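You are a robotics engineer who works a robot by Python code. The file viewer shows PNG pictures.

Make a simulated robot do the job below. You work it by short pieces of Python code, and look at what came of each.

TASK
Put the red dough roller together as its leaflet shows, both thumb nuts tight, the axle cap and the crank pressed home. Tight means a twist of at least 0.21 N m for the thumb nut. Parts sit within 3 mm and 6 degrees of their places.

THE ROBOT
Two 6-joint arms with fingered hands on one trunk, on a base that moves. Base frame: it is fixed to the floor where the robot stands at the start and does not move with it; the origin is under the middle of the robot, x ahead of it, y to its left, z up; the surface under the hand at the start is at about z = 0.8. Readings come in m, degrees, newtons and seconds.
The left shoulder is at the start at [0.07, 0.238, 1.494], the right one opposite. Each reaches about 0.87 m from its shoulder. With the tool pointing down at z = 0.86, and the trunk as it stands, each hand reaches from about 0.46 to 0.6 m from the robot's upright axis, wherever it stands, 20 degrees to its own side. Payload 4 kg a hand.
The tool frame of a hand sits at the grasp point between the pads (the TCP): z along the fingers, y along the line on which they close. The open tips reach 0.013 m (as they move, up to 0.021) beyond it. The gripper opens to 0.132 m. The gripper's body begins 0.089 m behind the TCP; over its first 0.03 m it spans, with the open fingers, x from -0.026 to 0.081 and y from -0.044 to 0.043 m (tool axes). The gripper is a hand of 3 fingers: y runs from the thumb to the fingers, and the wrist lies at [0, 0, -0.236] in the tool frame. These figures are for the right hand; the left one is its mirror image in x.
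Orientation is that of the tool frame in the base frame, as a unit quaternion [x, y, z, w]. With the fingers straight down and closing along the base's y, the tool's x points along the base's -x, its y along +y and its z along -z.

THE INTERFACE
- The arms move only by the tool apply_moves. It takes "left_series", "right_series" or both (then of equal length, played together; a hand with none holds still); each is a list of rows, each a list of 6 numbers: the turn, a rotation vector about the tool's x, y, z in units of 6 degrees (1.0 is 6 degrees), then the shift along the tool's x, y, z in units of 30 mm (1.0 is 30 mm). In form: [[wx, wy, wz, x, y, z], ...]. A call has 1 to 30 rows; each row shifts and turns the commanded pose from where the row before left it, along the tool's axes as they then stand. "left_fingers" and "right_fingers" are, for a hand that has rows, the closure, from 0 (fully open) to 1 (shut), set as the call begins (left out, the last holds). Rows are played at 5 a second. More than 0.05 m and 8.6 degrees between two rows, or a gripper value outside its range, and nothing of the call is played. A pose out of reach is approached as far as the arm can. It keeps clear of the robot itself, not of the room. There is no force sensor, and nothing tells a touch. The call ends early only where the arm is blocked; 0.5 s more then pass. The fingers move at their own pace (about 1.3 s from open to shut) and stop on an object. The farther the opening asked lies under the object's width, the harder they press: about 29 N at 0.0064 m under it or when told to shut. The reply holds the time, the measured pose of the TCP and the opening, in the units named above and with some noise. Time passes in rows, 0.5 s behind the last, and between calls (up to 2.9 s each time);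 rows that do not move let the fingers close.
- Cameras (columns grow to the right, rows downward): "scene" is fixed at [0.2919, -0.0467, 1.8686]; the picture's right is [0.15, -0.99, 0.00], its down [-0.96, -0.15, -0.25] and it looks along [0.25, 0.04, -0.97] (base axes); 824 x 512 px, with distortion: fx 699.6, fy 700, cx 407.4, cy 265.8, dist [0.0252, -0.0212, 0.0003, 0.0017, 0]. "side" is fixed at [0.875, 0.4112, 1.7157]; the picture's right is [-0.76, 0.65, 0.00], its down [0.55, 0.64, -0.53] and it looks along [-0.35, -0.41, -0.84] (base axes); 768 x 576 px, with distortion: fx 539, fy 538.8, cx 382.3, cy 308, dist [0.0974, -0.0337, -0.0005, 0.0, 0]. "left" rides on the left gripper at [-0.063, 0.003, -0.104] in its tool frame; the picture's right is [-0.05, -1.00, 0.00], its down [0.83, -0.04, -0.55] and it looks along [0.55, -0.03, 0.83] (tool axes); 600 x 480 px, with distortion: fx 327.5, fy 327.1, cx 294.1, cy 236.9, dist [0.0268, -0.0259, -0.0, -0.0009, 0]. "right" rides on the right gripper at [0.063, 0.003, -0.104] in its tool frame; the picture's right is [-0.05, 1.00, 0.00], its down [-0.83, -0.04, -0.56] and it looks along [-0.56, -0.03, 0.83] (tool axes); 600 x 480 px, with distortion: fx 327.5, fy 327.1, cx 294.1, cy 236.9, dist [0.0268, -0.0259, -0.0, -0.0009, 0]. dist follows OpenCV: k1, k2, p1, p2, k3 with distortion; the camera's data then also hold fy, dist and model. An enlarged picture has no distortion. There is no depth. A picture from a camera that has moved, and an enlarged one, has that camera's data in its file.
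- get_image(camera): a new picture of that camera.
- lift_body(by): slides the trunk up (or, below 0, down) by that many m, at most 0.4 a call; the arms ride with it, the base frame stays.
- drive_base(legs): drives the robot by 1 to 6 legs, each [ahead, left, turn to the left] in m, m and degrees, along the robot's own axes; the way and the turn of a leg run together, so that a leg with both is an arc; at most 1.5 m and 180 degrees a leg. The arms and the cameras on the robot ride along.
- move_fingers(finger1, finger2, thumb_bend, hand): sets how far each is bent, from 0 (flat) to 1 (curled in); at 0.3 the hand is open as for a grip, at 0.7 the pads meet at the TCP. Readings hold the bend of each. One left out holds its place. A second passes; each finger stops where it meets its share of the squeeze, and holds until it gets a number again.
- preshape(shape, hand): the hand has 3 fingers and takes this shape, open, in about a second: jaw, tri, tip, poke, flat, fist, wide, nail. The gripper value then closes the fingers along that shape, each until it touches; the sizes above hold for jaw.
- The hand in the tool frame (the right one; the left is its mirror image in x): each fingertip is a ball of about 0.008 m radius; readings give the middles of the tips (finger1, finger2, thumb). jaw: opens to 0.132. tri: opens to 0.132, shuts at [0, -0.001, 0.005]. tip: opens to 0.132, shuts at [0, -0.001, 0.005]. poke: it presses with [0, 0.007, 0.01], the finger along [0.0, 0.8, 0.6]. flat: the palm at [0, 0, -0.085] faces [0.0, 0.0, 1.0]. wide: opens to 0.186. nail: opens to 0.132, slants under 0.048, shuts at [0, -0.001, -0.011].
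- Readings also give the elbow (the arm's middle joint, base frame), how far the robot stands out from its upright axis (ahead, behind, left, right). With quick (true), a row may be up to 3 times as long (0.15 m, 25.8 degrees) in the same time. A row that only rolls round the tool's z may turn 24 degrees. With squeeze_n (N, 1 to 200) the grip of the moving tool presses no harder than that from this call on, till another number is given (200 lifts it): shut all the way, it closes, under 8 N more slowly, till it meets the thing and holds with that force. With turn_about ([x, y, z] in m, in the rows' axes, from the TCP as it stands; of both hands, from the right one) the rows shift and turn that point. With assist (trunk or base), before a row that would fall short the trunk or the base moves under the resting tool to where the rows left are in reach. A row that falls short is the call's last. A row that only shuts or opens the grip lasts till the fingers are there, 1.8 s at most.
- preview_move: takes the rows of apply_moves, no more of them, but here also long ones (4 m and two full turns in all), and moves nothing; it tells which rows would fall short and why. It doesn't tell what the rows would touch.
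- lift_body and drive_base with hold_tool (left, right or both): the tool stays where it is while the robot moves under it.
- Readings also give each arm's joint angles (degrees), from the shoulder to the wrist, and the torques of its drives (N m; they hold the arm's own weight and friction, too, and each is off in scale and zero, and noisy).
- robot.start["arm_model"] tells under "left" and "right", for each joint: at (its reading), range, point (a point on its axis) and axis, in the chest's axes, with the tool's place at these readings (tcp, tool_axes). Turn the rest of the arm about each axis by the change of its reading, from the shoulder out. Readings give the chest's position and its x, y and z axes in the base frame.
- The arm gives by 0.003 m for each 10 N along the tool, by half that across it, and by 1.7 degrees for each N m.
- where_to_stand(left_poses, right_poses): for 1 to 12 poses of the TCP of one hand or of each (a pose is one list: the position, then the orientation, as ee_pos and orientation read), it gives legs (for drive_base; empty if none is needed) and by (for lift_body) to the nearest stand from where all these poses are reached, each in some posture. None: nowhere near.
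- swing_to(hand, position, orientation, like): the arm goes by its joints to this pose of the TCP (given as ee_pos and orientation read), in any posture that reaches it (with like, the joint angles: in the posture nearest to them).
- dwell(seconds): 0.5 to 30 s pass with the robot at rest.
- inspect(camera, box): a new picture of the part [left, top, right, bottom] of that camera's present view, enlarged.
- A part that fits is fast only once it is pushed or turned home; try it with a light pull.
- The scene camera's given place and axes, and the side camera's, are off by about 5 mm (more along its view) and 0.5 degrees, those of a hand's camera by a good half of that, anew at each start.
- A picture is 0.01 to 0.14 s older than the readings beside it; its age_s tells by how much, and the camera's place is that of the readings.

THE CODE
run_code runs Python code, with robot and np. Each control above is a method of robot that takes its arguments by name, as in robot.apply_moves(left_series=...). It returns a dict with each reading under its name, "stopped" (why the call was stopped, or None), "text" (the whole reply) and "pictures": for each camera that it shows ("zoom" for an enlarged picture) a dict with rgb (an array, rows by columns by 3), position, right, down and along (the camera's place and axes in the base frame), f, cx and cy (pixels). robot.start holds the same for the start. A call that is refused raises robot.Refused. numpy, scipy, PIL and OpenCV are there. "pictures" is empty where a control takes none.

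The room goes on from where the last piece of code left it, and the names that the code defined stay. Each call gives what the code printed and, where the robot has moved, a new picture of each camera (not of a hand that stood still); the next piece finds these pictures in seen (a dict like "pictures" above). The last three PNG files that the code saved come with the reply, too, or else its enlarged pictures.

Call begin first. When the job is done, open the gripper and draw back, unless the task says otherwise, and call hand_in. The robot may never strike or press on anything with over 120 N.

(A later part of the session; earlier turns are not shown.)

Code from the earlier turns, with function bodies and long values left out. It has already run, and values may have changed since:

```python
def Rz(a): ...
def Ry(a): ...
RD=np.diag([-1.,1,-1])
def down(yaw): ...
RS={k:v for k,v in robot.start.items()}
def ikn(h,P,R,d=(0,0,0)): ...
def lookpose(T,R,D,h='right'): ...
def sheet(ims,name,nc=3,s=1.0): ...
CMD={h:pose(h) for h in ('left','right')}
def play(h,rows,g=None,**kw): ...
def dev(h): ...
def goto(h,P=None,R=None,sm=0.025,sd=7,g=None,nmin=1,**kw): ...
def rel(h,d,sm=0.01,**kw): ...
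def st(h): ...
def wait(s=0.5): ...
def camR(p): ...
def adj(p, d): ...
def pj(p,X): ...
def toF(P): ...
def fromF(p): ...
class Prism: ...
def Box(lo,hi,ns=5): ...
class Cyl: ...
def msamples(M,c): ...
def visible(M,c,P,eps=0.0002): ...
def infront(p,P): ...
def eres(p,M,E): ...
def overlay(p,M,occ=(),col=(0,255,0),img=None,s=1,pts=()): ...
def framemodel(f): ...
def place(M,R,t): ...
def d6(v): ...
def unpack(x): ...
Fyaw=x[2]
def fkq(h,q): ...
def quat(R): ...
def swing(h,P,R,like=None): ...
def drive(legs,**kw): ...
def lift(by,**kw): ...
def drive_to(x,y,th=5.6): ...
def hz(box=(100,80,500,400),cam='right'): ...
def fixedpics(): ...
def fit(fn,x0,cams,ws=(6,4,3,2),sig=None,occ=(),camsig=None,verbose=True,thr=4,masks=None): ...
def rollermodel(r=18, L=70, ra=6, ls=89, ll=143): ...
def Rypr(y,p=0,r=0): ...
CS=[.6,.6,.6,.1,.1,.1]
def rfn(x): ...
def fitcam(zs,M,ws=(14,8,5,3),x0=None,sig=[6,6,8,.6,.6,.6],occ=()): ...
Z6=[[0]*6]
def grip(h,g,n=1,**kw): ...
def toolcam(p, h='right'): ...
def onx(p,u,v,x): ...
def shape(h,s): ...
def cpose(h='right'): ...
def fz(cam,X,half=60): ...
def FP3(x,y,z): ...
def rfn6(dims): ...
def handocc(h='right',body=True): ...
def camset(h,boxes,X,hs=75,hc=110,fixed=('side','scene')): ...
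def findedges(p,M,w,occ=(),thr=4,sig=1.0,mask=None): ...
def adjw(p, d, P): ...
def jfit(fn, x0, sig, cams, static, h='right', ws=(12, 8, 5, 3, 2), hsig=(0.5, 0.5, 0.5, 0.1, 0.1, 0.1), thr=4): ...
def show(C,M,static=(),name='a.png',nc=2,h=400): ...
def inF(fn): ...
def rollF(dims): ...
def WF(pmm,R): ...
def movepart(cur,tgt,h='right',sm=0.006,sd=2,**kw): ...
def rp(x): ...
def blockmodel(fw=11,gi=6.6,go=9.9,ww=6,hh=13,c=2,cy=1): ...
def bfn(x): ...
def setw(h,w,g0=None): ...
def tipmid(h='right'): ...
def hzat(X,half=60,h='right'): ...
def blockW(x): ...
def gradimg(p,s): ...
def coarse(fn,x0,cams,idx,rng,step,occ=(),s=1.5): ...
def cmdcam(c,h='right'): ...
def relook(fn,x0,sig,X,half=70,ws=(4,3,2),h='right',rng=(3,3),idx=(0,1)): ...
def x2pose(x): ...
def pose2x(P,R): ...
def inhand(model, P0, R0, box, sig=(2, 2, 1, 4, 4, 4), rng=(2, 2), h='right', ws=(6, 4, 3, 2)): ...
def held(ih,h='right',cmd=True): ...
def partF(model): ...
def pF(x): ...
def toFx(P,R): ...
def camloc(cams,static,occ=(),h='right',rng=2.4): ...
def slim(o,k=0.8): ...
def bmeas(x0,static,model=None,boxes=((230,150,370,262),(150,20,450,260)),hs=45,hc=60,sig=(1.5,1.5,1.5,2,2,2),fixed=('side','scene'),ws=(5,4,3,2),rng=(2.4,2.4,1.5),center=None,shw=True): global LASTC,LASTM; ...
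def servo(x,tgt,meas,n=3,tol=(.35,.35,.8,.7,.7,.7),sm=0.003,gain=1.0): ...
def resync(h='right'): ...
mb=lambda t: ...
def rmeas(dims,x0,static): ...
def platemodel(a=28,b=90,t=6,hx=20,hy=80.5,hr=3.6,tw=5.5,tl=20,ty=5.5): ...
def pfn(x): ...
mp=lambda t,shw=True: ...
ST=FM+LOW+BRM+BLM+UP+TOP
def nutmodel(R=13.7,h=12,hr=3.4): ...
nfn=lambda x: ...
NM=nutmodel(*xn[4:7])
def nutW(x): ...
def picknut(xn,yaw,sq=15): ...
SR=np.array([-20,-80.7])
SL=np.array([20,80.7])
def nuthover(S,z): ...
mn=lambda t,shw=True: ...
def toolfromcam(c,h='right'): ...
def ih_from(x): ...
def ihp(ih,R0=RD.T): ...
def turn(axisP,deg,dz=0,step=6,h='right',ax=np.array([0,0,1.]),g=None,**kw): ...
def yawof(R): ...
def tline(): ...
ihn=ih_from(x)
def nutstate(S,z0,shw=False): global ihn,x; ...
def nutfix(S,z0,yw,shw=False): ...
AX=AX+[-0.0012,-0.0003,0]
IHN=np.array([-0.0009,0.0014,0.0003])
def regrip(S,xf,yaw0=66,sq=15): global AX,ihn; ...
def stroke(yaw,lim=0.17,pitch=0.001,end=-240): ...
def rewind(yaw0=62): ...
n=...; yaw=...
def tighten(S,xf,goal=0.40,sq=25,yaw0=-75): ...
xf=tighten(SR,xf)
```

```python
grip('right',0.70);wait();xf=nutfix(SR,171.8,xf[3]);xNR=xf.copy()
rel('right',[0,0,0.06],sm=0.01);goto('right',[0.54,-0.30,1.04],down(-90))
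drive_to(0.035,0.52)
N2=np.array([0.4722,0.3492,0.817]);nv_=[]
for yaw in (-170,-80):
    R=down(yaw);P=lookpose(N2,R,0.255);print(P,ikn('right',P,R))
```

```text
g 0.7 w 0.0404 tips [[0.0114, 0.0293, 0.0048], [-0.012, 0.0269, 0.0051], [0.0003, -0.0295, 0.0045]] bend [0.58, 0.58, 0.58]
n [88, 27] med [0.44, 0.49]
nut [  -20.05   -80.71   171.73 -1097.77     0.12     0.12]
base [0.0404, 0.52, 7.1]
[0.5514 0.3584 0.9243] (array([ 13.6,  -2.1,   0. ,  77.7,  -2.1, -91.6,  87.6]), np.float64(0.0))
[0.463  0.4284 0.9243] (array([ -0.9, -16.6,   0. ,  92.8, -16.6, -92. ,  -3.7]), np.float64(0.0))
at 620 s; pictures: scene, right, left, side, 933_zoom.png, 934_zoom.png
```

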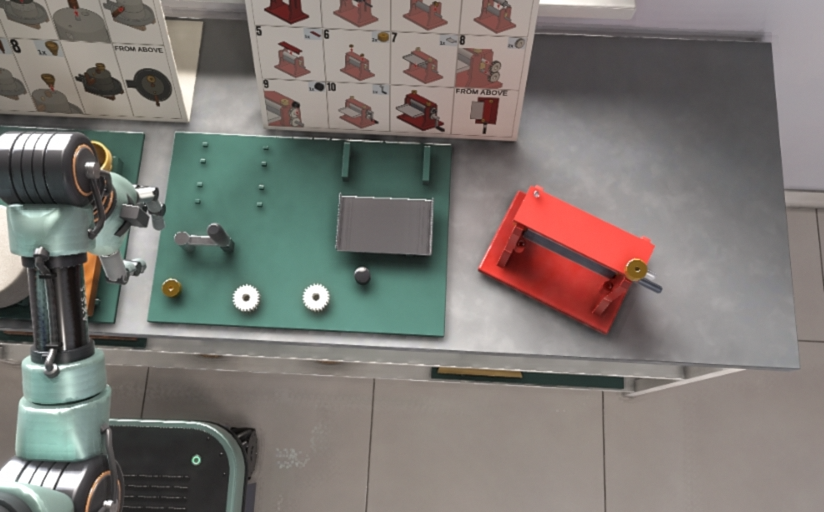

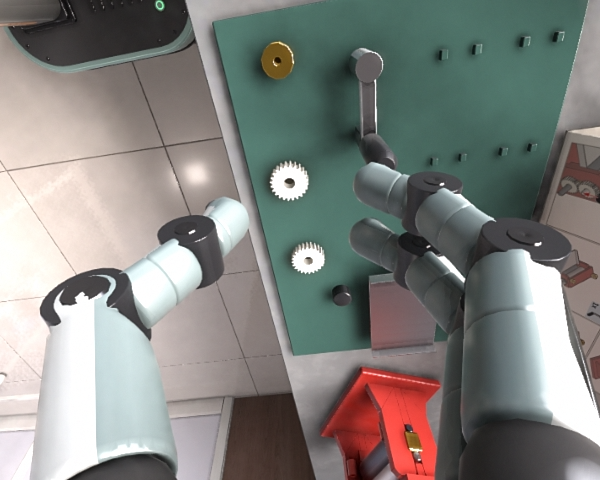

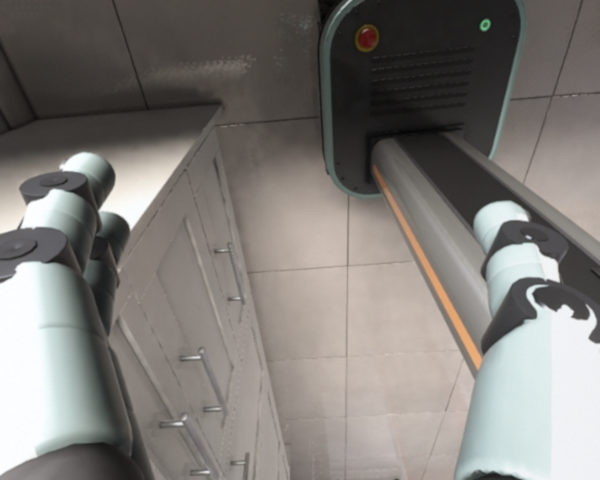

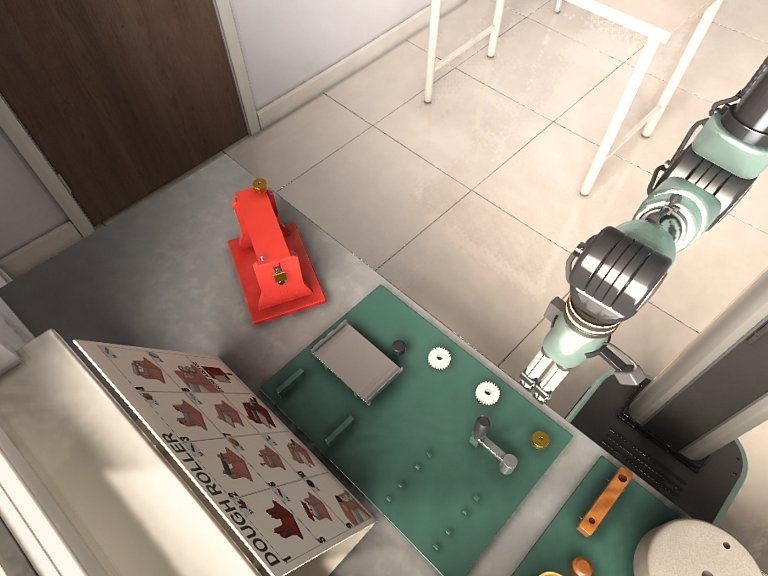

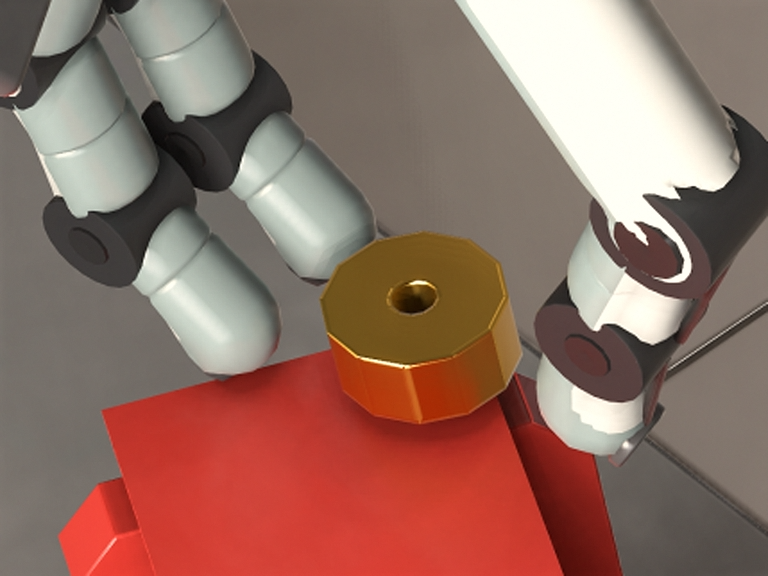

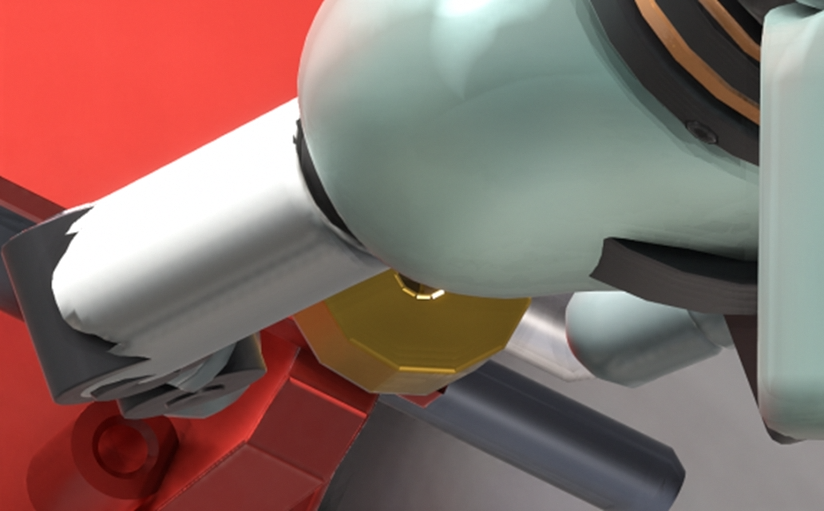

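```python
nv_=[hz(hzat(N2,40))]
R=down(-10);P=lookpose(N2,R,0.2);goto('right',P+[0.02,0,0.08],R);goto('right',P,R);wait();nv_.append(hz(hzat(N2,50)))
xx=coarse(nutW,np.r_[N2[:2]*1000,823.4,0,0,0],nv_,(0,1,3),(5,5,15),(.4,.4,2))
xn2,M,C=fit(nutW,xx,nv_,ws=(5,4,3),sig=[2,2,1,3,.01,.01],camsig=CS);print(xn2);show(C,M,name='b.png',h=300)
yw=(xn2[3]-15+15)%30-15;print(yw)
ih=picknut(xn2,yw)
```

```text
n [89, 41] med [0.26, 0.76]
[473.124  349.4244 824.3011  -9.8669   0.       0.0001]
5.133110413484129
g 0.727 w 0.0355 [[0.0113, 0.0261, 0.005], [-0.0119, 0.0258, 0.006], [-0.0008, -0.0267, 0.0043]]
right P [0.4722 0.3491 0.8443] eul [ 5.2  0.  -0.1] dev [-0.5  0.8  0.3] [-0.11 -0.01  0.03] w 0.0355 q [1.0, -2.5, 0.0, 79.0, -2.7, -80.1, -87.9] tq [4.82, 0.06, 0.25, 3.53, 0.1, 0.08, -0.07]
n [80] med [0.55]
[-0.1959 -0.1929 -0.6423 -0.4471  0.     -0.    ]
g 1.0 w 0.0189 tips [[0.0125, 0.0175, 0.0042], [-0.0122, 0.0173, 0.0051], [0.0003, -0.0188, 0.0043]] bend [0.65, 0.64, 0.64]
right P [0.4711 0.3489 0.8529] eul [ 5.2  0.  -0.1] dev [-1.4  0.8 -1. ] [-0.11 -0.01  0.03] w 0.0179 q [0.4, -2.7, 0.0, 81.5, -2.8, -81.9, -88.0] tq [5.93, 0.23, 0.56, 4.04, 0.15, 0.11, -0.03]
[[0.0116, 0.0157, 0.0046], [-0.0122, 0.0173, 0.0051], [0.0003, -0.0188, 0.0043]]
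n [41] med [0.24]
in hand [-0.6211  0.7114  1.201  -0.4507  1.9724 -0.1888]
at 635 s; pictures: scene, right, side, b.png, a.png
```

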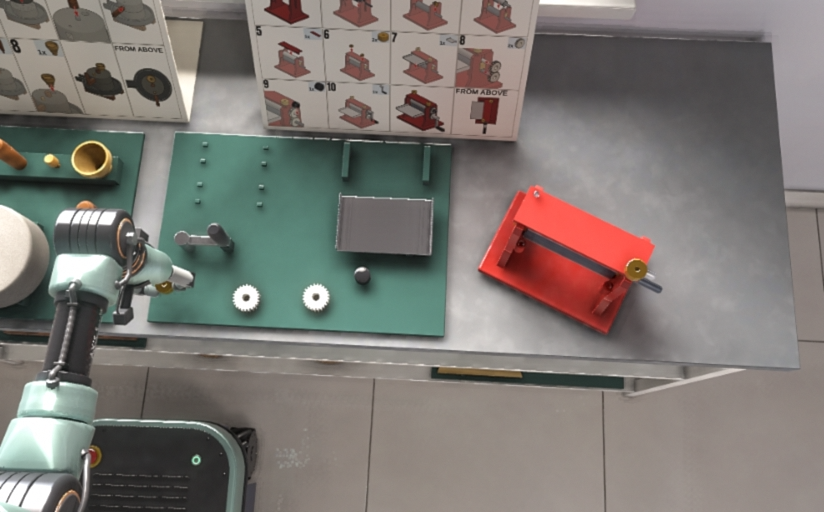

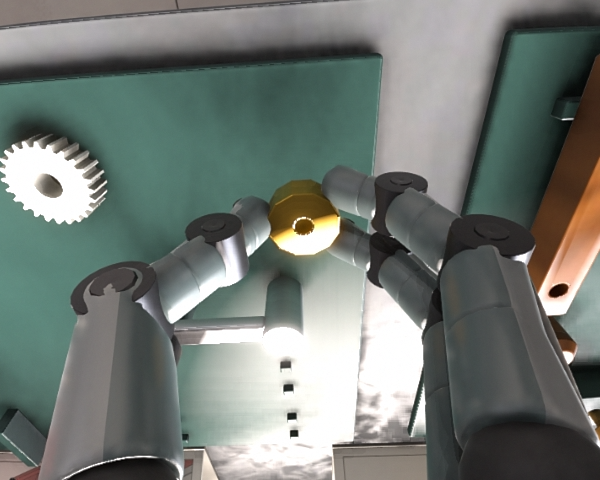

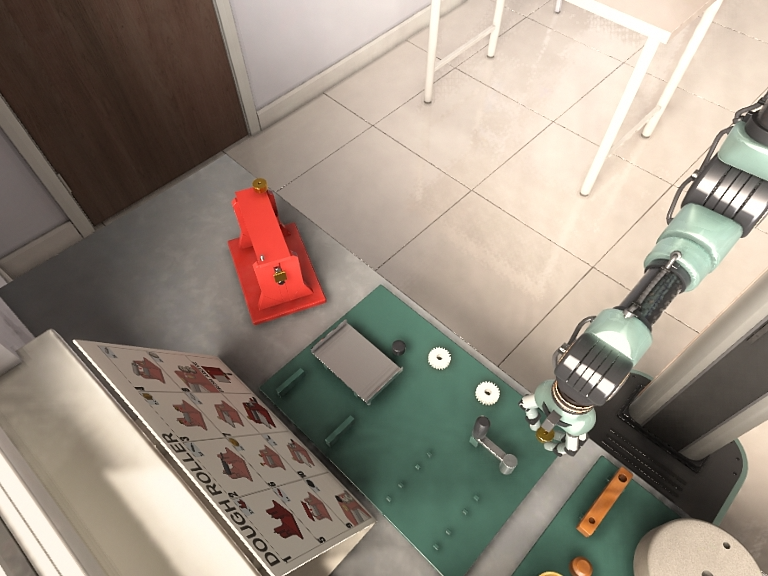

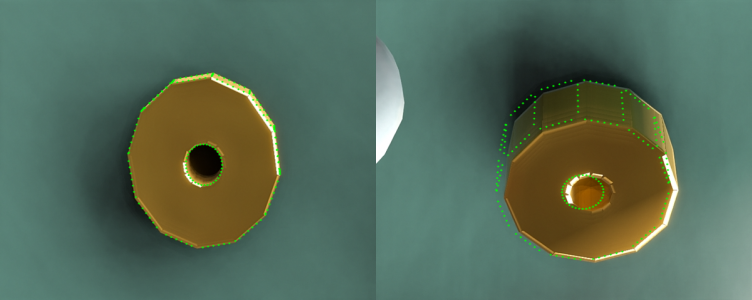

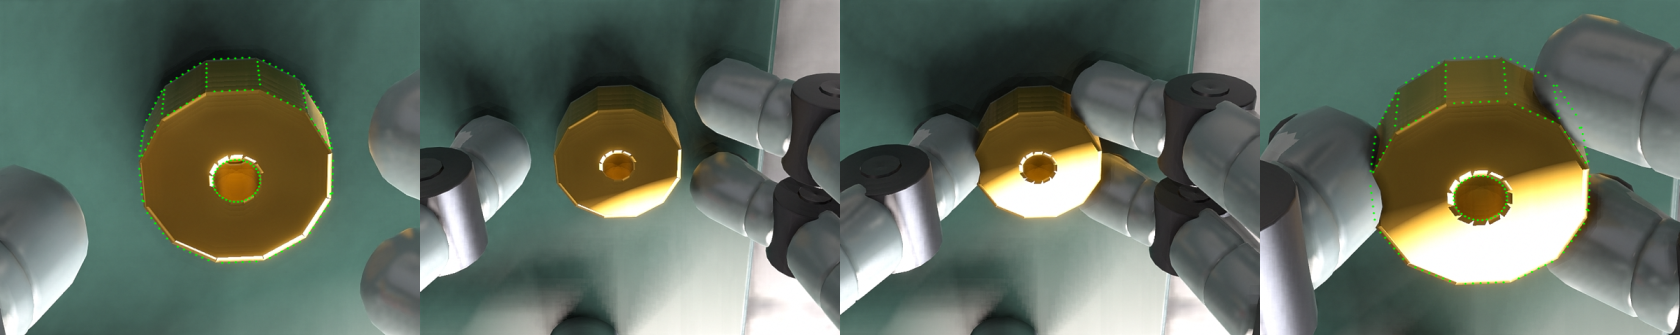

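```python
NRM=partF(NM)(np.array([-20.05,-80.7,171.75,xNR[3],0,0]));ST=ST+NRM
rel('right',[0.02,0,0.17],sm=0.02);goto('right',[0.53,0.33,1.04],down(65));drive_to(0.11,0.0)
t=nuthover(SL,186);x=mn(t,False)
t=np.array([*SL,182.5,x[3],0,0]);x=servo(x,t,lambda t: mn(t,False),n=3,tol=(.35,.35,1,3,1.2,1.2),gain=.6);print(ihp(ih_from(x)))
z0=CMD['right'][0][2]*1000-x[2]
for k in range(5):
    t=x.copy();t[2]=max(175.3,t[2]-2);rel('right',[0,0,-0.002],sm=0.001);wait();x=mn(t);print(ihp(ih_from(x)),'lag',x[2]-(CMD['right'][0][2]*1000-z0))
    if x[2]-(CMD['right'][0][2]*1000-z0)>1.3: break
```

```text
base [0.1088, -0.0048, 5.3]
right P [ 0.6559 -0.1713  0.9875] eul [63.3 -2.1 -0.3] dev [-0.6  0.9  0.3] [0.14 0.05 0.14] w 0.0179 q [20.7, -2.5, 0.0, 79.9, -0.9, -99.1, -147.5] tq [9.43, -0.51, 0.34, 4.09, 0.11, 0.14, -0.03]
camloc [-1.72 -1.43 -0.22 -0.06 -0.02 -0.04] [16, 75]
n [47, 54, 57, 1] med [0.4, 0.49, 0.24, 0.85] cam [ 0.01 -0.05  0.01 -0.    0.   -0.  ] sd [0.07 0.08 0.1  0.39 0.34 0.53]
part [ 19.19  80.46 184.72  96.99   0.38  -0.92]
camloc [-2.47 -1.02 -0.02 -0.04  0.05 -0.07] [18, 74]
n [55, 56, 63, 0] med [0.47, 0.47, 0.32, None] cam [-0.04  0.01 -0.01 -0.    0.   -0.  ] sd [0.06 0.07 0.1  0.39 0.33 0.48]
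part [ 19.85  80.45 182.61  97.01  -0.14   0.06]
[ -1.64   0.76   3.34   0.51   1.99 -15.3 ]
camloc [-0.42 -1.4   0.04 -0.02 -0.   -0.04] [16, 74]
n [53, 54, 58, 1] med [0.45, 0.49, 0.37, 0.24] cam [ 0.   -0.01 -0.04 -0.    0.   -0.  ] sd [0.06 0.08 0.1  0.4  0.35 0.5 ]
part [ 20.19  81.21 180.67  96.46  -0.78  -1.09]
[ -1.41   0.67   2.62   1.52   1.15 -14.67] lag 0.06005567541339474
camloc [-0.28 -1.03  0.16 -0.04 -0.01 -0.05] [14, 71]
n [53, 56, 61, 1] med [0.37, 0.51, 0.41, 0.88] cam [ 0.04 -0.   -0.04 -0.    0.   -0.  ] sd [0.06 0.07 0.1  0.4  0.34 0.5 ]
part [ 20.2   81.22 178.67  96.43  -0.4   -1.17]
[ -1.47   0.7    2.7    1.62   1.56 -14.71] lag 0.06481038784721704
camloc [-0.41 -0.98  0.   -0.03 -0.   -0.05] [13, 67]
n [54, 54, 60, 1] med [0.45, 0.47, 0.26, 0.39] cam [-0.01  0.01 -0.02 -0.   -0.   -0.  ] sd [0.06 0.07 0.1  0.39 0.32 0.49]
part [ 19.9   80.8  175.56  96.77   0.67  -0.16]
[ -1.56   0.82   3.42   0.92   2.73 -14.97] lag -1.0538158264830884
camloc [-0.37 -1.01  0.09 -0.03 -0.01 -0.05] [14, 66]
n [55, 54, 61, 0] med [0.48, 0.49, 0.29, None] cam [ 0.01 -0.   -0.02 -0.   -0.   -0.  ] sd [0.06 0.07 0.1  0.39 0.32 0.48]
part [ 19.9   80.79 175.54  96.83   0.67   0.14]
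[ -1.6    0.82   3.07   0.55   2.79 -15.02] lag 0.9276404189639891
camloc [-1.03 -0.8   0.27 -0.03  0.   -0.05] [13, 68]
n [56, 57, 61, 1] med [0.58, 0.46, 0.27, 1.02] cam [ 0.04 -0.06  0.03  0.    0.   -0.  ] sd [0.06 0.07 0.1  0.39 0.33 0.5 ]
part [ 19.78  80.87 175.53  96.43   0.84   0.02]
[ -1.31   0.72   2.17   0.54   2.9  -14.65] lag 2.9171559400390947
at 657 s; pictures: scene, right, left, side, a.png
```

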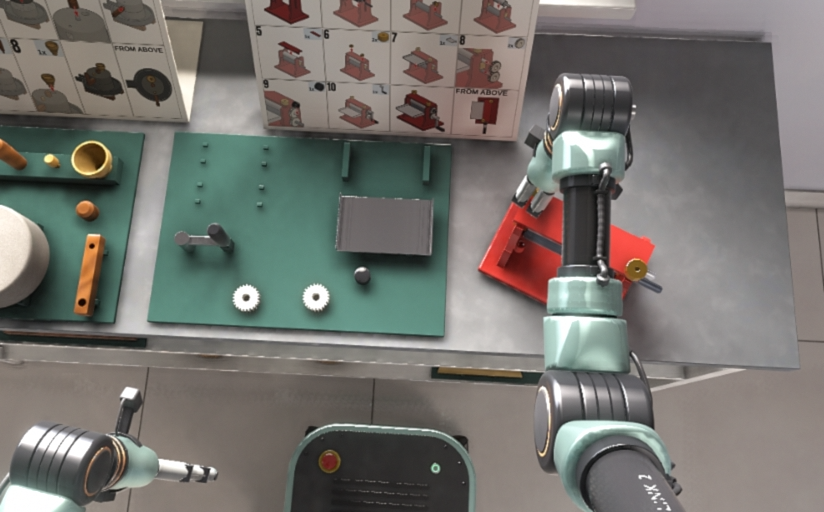

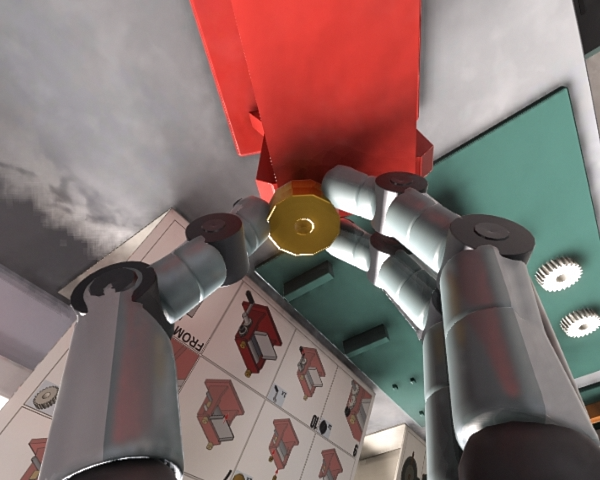

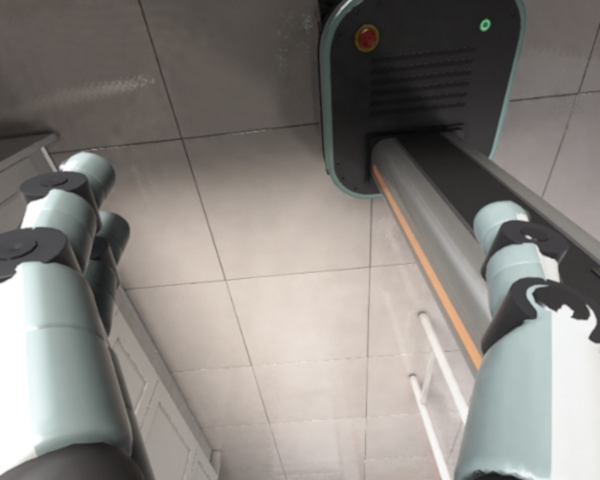

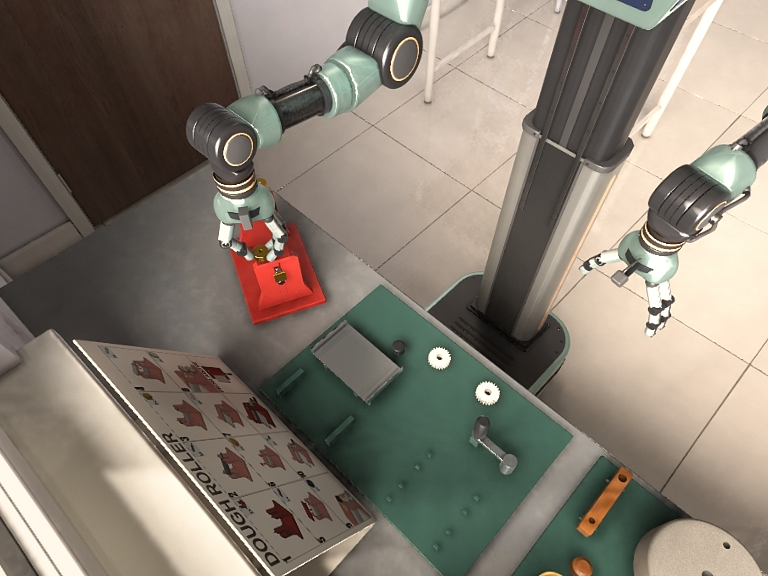

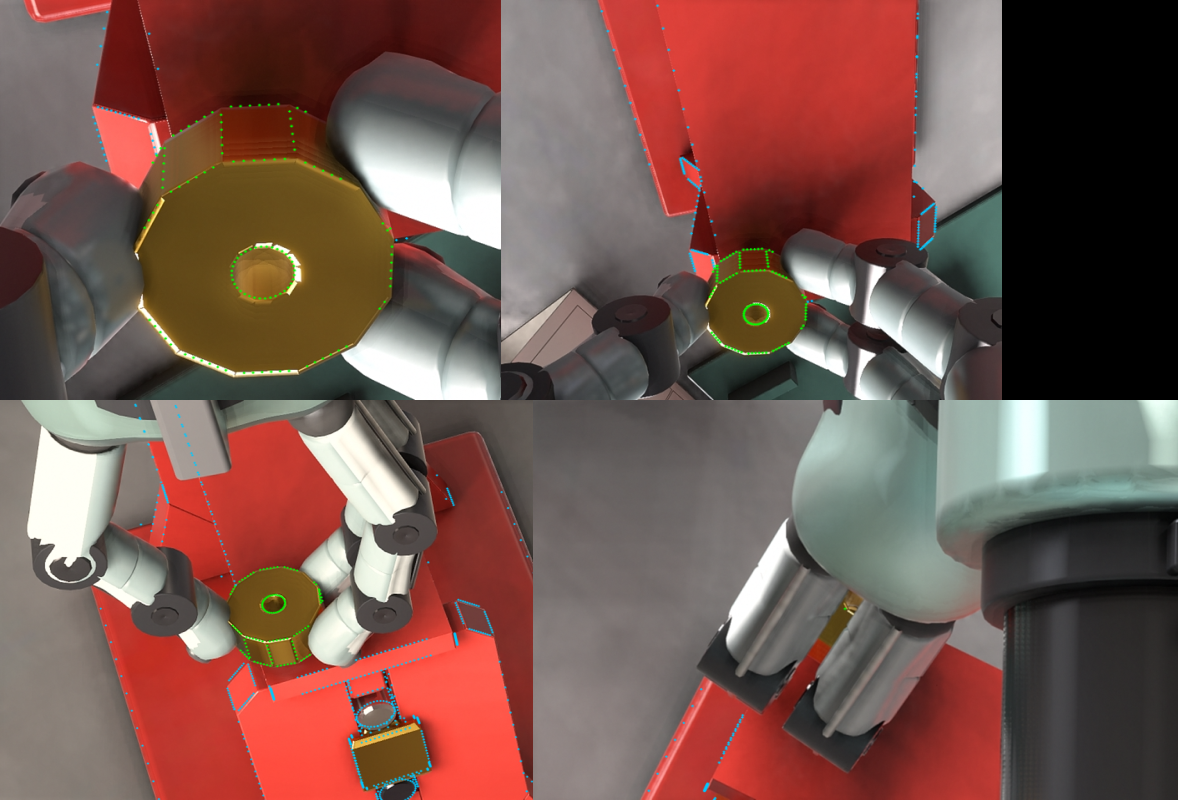

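```python
def regrip(S,xf,yaw0=74,sq=15):
    global AX,ihn
    yw=xf[3]+Fyaw-15;yaw=yaw0-((yaw0-yw)%30);Rg=down(yaw);resync()
    Nw=pF(xf);goto('right',Nw[0]-Rg@IHN,Rg,sm=.005,sd=8);wait()
    x0=pose2x(Nw[0],Rz(xf[3]+Fyaw))
    xx,M,C=relook(nutW,x0,[2,2,.05,2,.01,.01],Nw[0],rng=(4,4));dz=dev('right')[0][2]/2000
    Nc=np.r_[xx[:2]/1000,Nw[0][2]-dz];goto('right',Nc-Rg@IHN,Rg,sm=.002);AX=Nc-Rg@[IHN[0]*.6,0,0]
    play('right',Z6,1.0,squeeze_n=sq);ihn=(IHN,RD.T@Rz(15));return yaw
rel('right',[0,0,0.001]);ihn=ih_from(x);AX=CMD['right'][0]+CMD['right'][1]@[-0.0005,0.0008,0.002]
n,tight=stroke(63.3);xf=nutfix(SL,174.9,x[3]-30*n)
for s_ in range(6):
    rewind();xf=nutfix(SL,xf[2],xf[3]);yaw=regrip(SL,xf);n,tight=stroke(yaw)
    xf=nutfix(SL,xf[2]-n/12,xf[3]-30*n,True)
    if tight: break
```

```text
tq7 [0.02, 0.0, 0.04, 0.04, 0.05, 0.04, 0.01, -0.02, -0.04, 0.0]
yaw 123.0 dev [-1.  -0.4 -0. ] [-0.08  0.25 -0.15] q7 153.1 tq [3.7, 0.09, 0.14, 0.0] w 0.018
n [46, 15] med [0.32, 0.5]
nut [  19.71   80.66  174.29 -202.28    0.82    0.63]
g 0.72 w 0.0357 tips [[0.0116, 0.0263, 0.0048], [-0.0124, 0.0264, 0.0064], [0.0002, -0.0272, 0.0042]] bend [0.59, 0.58, 0.59]
n [89, 0] med [0.4, None]
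nut [  19.83   80.91  174.6  -202.41   -0.33    1.07]
n [78] med [0.26]
tq7 [-0.02, -0.07, -0.05, 0.0, 0.03, 0.03, 0.04, 0.01, -0.1, 0.01]
yaw 123.5 dev [-1.   0.2 -0.3] [-0.09  0.31 -0.06] q7 152.4 tq [5.25, 0.42, 0.05, 0.01] w 0.0178
n [50, 3] med [0.35, 0.41]
nut [  19.6    80.3   173.04 -501.23   -0.89    0.62]
g 0.72 w 0.0373 tips [[0.0117, 0.0271, 0.0042], [-0.0124, 0.0269, 0.0046], [0.0001, -0.0267, 0.0039]] bend [0.59, 0.59, 0.59]
n [87, 0] med [0.41, None]
nut [  19.85   80.92  173.76 -501.2    -1.18    0.22]
n [79] med [0.42]
tq7 [-0.04, 0.02, 0.02, -0.01, -0.02, -0.04, -0.04, 0.04, -0.05, 0.04]
yaw 124.5 dev [-0.4 -1.5 -0. ] [ 0.16  0.3  -0.35] q7 151.5 tq [4.75, 0.07, 0.07, 0.04] w 0.0198
n [45, 11] med [0.33, 0.48]
nut [  19.65   80.53  172.45 -802.72   -0.78   -0.38]
g 0.72 w 0.0361 tips [[0.0116, 0.0258, 0.0047], [-0.012, 0.0256, 0.0049], [0.0, -0.0268, 0.0039]] bend [0.59, 0.59, 0.59]
n [84, 0] med [0.4, None]
nut [  19.83   80.87  172.9  -799.93   -0.71   -0.34]
n [79] med [0.3]
tq7 [0.03, 0.02, -0.07, -0.03, -0.12, -0.13, -0.07, -0.03, 0.03, -0.01]
yaw 126.0 dev [-1.9  0.6  0.6] [ 0.2  -0.36 -0.08] q7 150.0 tq [4.83, -0.18, 0.3, -0.01] w 0.0184
n [45, 10] med [0.31, 0.34]
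nut [   19.6     80.59   171.66 -1098.88     0.22    -0.89]
g 0.72 w 0.0371 tips [[0.0119, 0.0263, 0.0058], [-0.0126, 0.0275, 0.0053], [0.0002, -0.0276, 0.0036]] bend [0.59, 0.59, 0.59]
n [88, 0] med [0.5, None]
nut [   19.85    80.99   172.16 -1098.74     0.48    -1.09]
n [79] med [0.26]
tq7 [-0.04, -0.01, 0.01, 0.0, 0.09, 0.08, 0.07, 0.04, 0.08, 0.18]
yaw 127.4 dev [-1.   0.5  0. ] [-0.31 -0.36  0.11] q7 148.6 tq [3.77, 0.03, -0.3, 0.18] w 0.0186
n [46, 1] med [0.38, 0.39]
nut [   19.59    80.56   170.84 -1394.39     1.08     0.24]
at 771 s; pictures: scene, right, side, a.png
```

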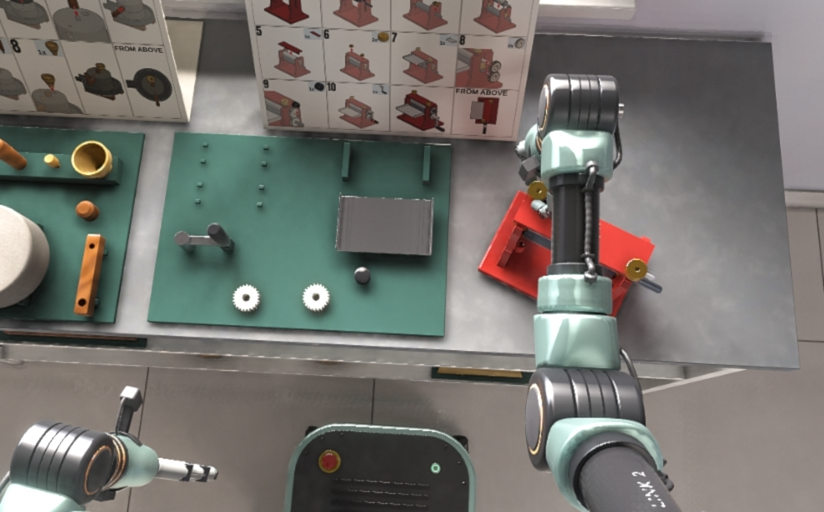

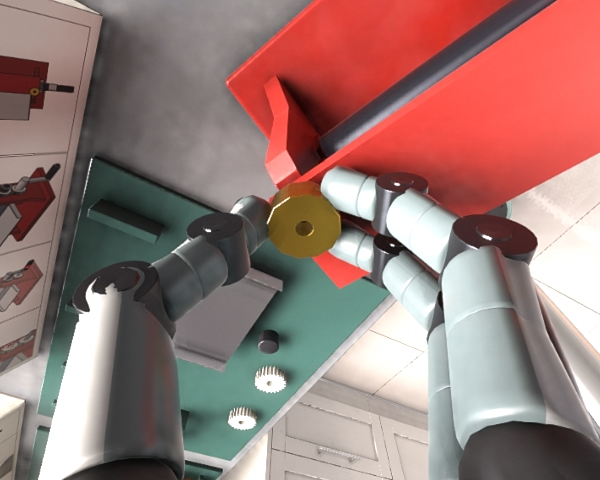

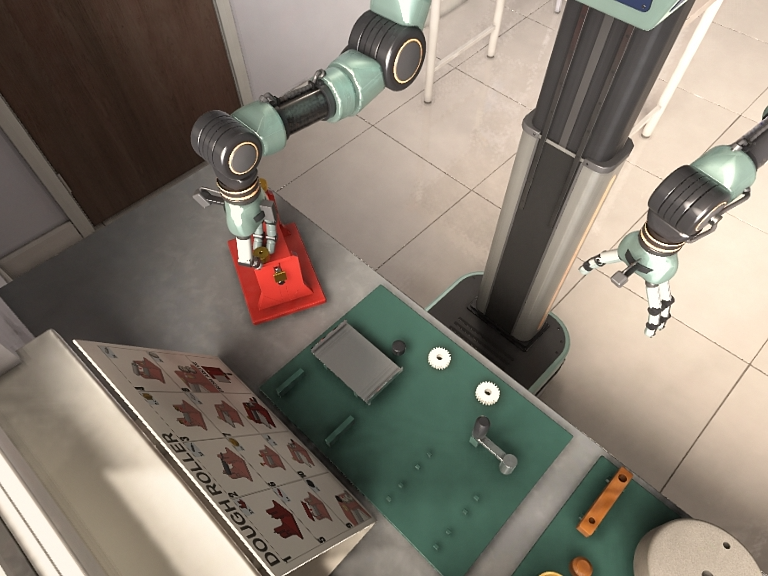

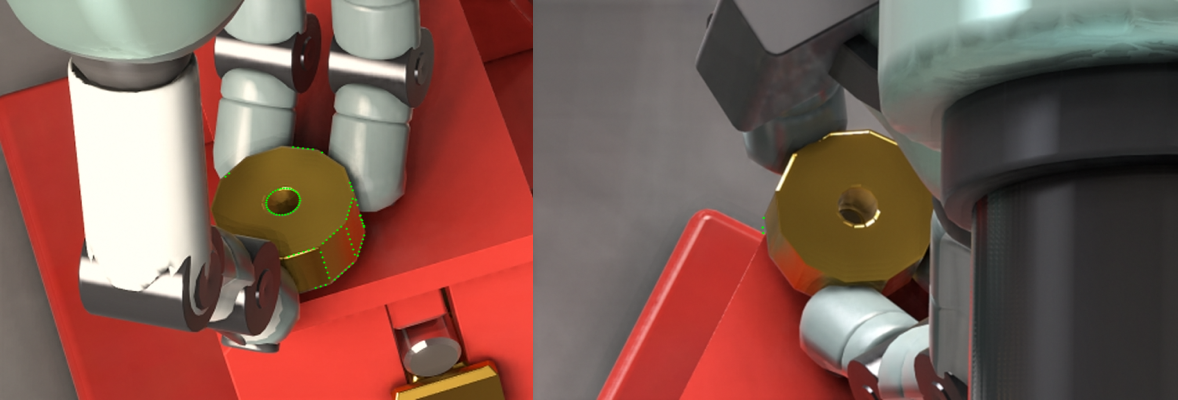

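```python
rewind(-40)
def tighten2(S,xf,goal=0.40,sq=25,yaw0=-20,nmax=30):
    xf=nutfix(S,171.7,xf[3]);yaw=regrip(S,xf,yaw0,sq);wait();tline();log=[]
    for k in range(nmax):
        turn(AX,-4,0,step=2);t=RS['right_joint torques'];log.append(t[6])
        if len(log)>2 and np.mean(log[-2:])>=goal: break
    print('tq7',log);tline();return xf,len(log)
xf0,n=tighten2(SL,xf)
grip('right',0.70);wait();xf=nutfix(SL,171.7,xf0[3]-4*n+17,True);print('hand',4*n,'nut',xf0[3]-xf[3])
```

```text
g 0.72 w 0.0381 tips [[0.0109, 0.026, 0.0049], [-0.0123, 0.0265, 0.0059], [-0.0002, -0.0285, 0.004]] bend [0.59, 0.59, 0.58]
n [13, 16] med [0.26, 0.28]
nut [   19.59    80.53   172.23 -1394.31     0.09     0.95]
n [80] med [0.25]
yaw -48.7 dev [-0.5 -0.6 -0.3] [ 0.12 -0.3  -0.37] q7 -35.5 tq [5.31, 0.13, 0.59, -0.05] w 0.0191
tq7 [0.12, 0.16, 0.17, 0.17, 0.17, 0.19, 0.22, 0.23, 0.23, 0.2, 0.27, 0.3, 0.27, 0.31, 0.35, 0.35, 0.34, 0.4, 0.26, 0.14, 0.23, 0.3, 0.34, 0.42, 0.42]
yaw -148.1 dev [ 1.3  2.2 -1. ] [ 0.38 -0.49  0.24] q7 64.0 tq [3.64, -1.31, -0.88, 0.42] w 0.0184
g 0.7 w 0.0409 tips [[0.0122, 0.0282, 0.005], [-0.0123, 0.0279, 0.005], [-0.0003, -0.0291, 0.0034]] bend [0.58, 0.58, 0.58]
n [85, 9] med [0.5, 0.4]
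nut [   19.84    80.4    170.74 -1488.44    -0.84    -0.32]
hand 100 nut 94.12747876644448
at 802 s; pictures: scene, right, side, a.png
```

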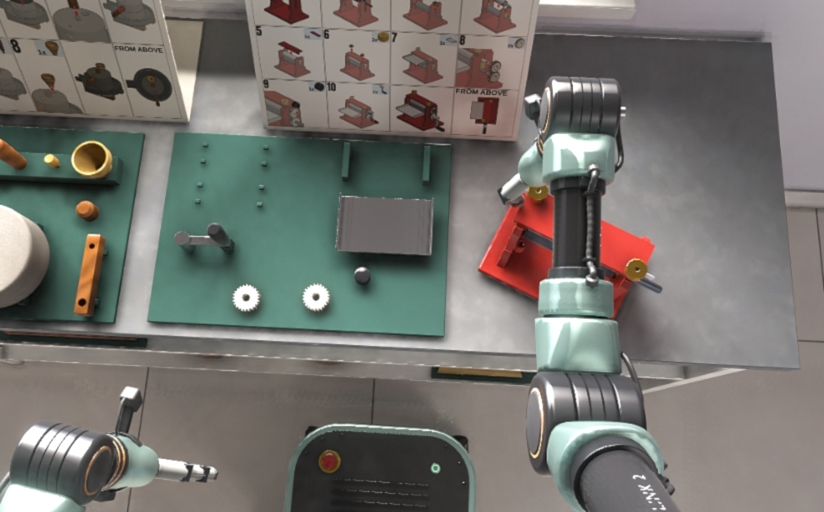

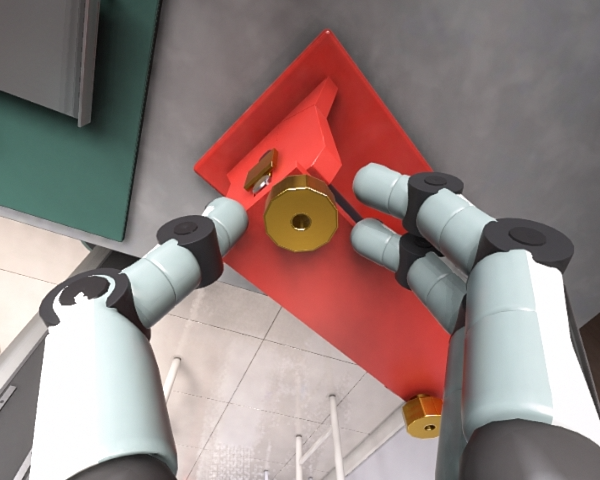

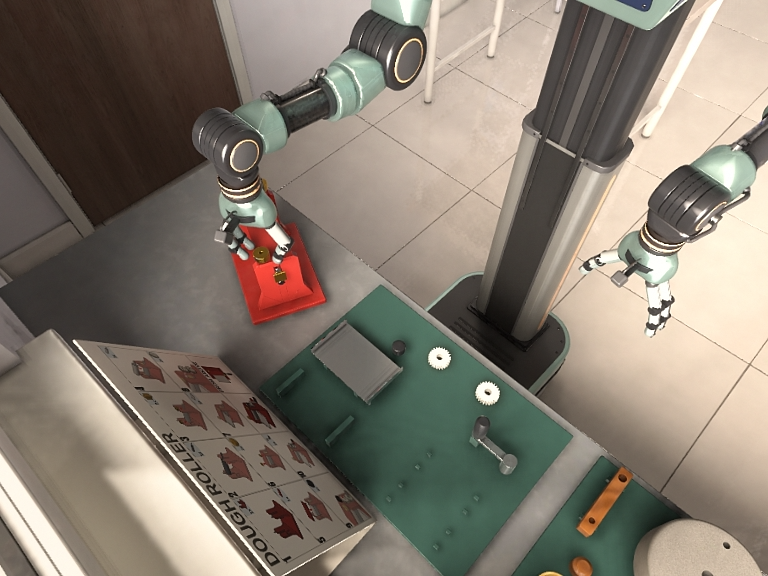

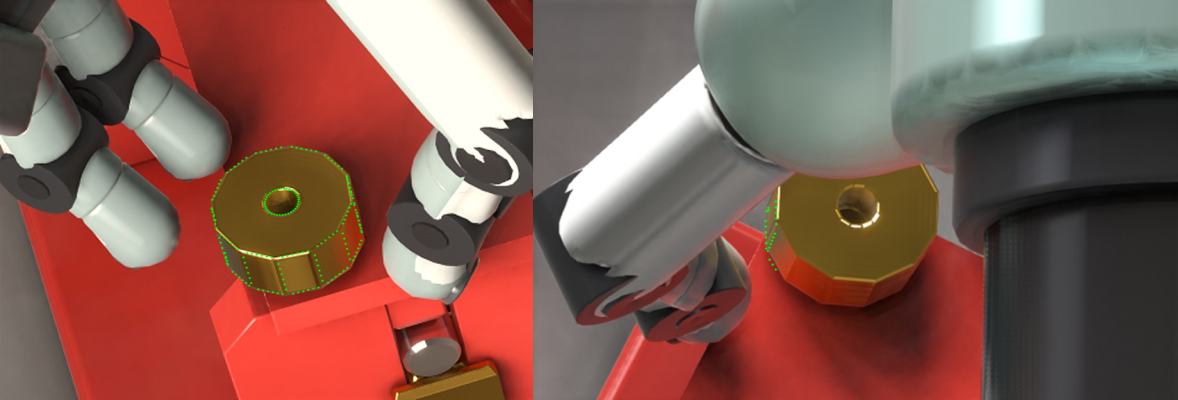

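```python
xNL=xf.copy();NLM=partF(NM)(np.array([19.85,80.8,171.7,xNL[3],0,0]));ST=ST+NLM
rel('right',[0,0,0.06],sm=0.01);goto('right',[0.62,-0.17,1.04],down(-90))
drive_to(0.09,0.27)
TCn=np.array([0.6205,0.039,0.835]);tv=[]
for yaw,tl,T,D in ((-84,-28,TCn+[0.035,0.075,-0.01],0.2),(-165,-12,TCn+[0.035,0.06,-0.01],0.2),(6,0,TCn,0.26)):
    R=Rz(yaw)@Ry(tl)@RD;P=lookpose(T,R,D);P[2]=max(P[2],0.875);print(P,ikn('right',P,R))
    try:
        goto('right',[0.62,0.10,0.94],Rz(yaw)@RD);goto('right',P,R);wait();tv.append(hz(hzat(T,110 if yaw!=6 else 200)))
    except RuntimeError as e: print(e)
sheet([b['rgb'] for b in tv],'a.png')
```

```text
base [0.0859, 0.2662, 5.3]
[0.6509 0.186  0.875 ] (array([ 44.1, -18.6,   0. ,  10.7, -43.1, -66.6,  33.3]), np.float64(0.0196))
!! right hand out of reach, approached as far as the arm can: row 3 (row 3: the arm would meet the robot's body; short by 0.022 m and 6.0 degrees)
move fell short
[0.7148 0.1118 0.8752] (array([ 50.5,  -2.8,   0. ,  10.8,  -3.4, -64.2,  83.9]), np.float64(0.0455))
!! right hand out of reach, approached as far as the arm can: row 4 (row 4: the arm is stretched; short by 0.022 m and 2.0 degrees)
move fell short
[0.5381 0.0352 0.9464] (array([ 53.6,   4.4,   0. ,   2. ,   3.2, -80.4, -96.1]), np.float64(0.113))
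at 824 s; pictures: scene, right, left, side, a.png
```

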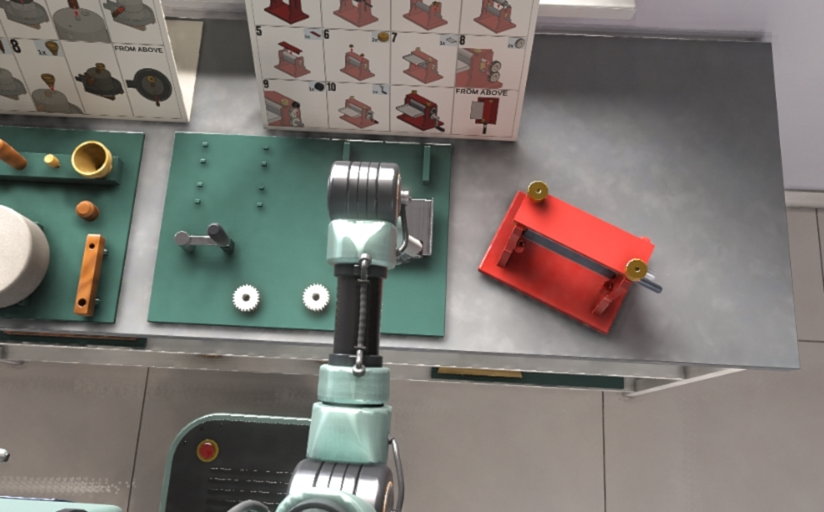

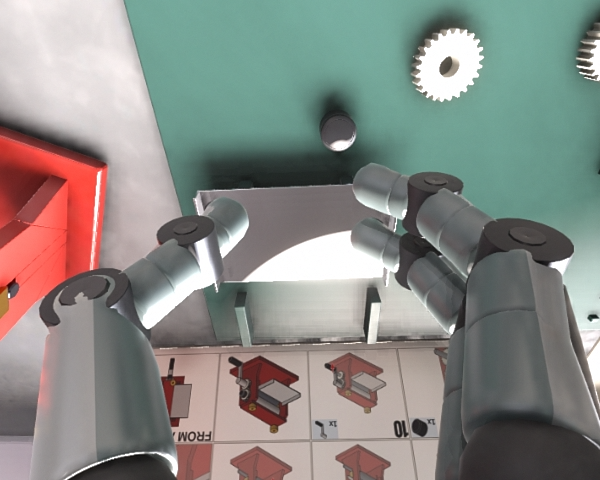

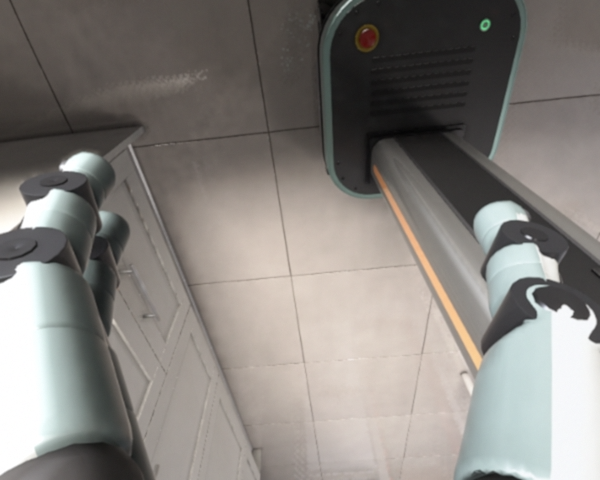

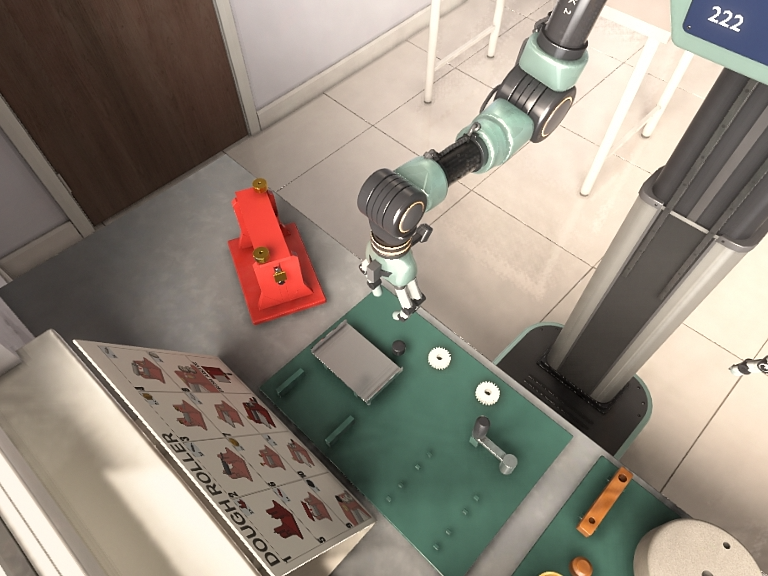

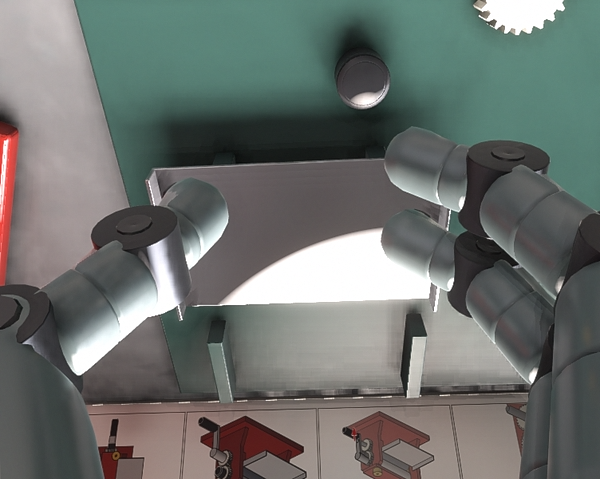

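```python
shape('right','wide');goto('right',[0.64,0.04,0.94],down(-84));lift(-0.10,hold_tool='right');tv=[]
for yaw,P in ((-174,[0.735,0.05,0.885]),(-125,[0.70,0.13,0.885]),(-84,[0.64,0.14,0.90])):
    R=down(yaw);q,e=ikn('right',P,R);print(q,e)
    if e>0.001: continue
    try:
        goto('right',np.array(P)+[-0.03,0,0.03],R);goto('right',P,R);wait();tv.append(hz(hzat(TCn+[0.03,0.03 if yaw>-170 else 0,-.01],170)))
    except RuntimeError as e: print(e)
sheet([b['rgb'] for b in tv],'a.png')
```

```text
wide 0.1505 [[0.0121, 0.0989, -0.0111], [-0.0123, 0.0988, -0.0111], [-0.0001, -0.0968, -0.0108]]
chest [0.0872, 0.2674, 1.3862]
[ 45.1   3.7   0.   38.8   2.6 -84.2  86.4] 0.0
[ 36.4  -4.9   0.   53.7  -3.9 -90.4  43.2] 0.0
[  23.7   -8.1    0.    76.2   -7.6 -100.2    1.3] 0.0
!! right hand out of reach, approached as far as the arm can: row 6 (row 6: the arm would meet the robot's body; short by 0.005 m and 2.0 degrees)
move fell short
at 840 s; pictures: scene, right, left, side, a.png
```

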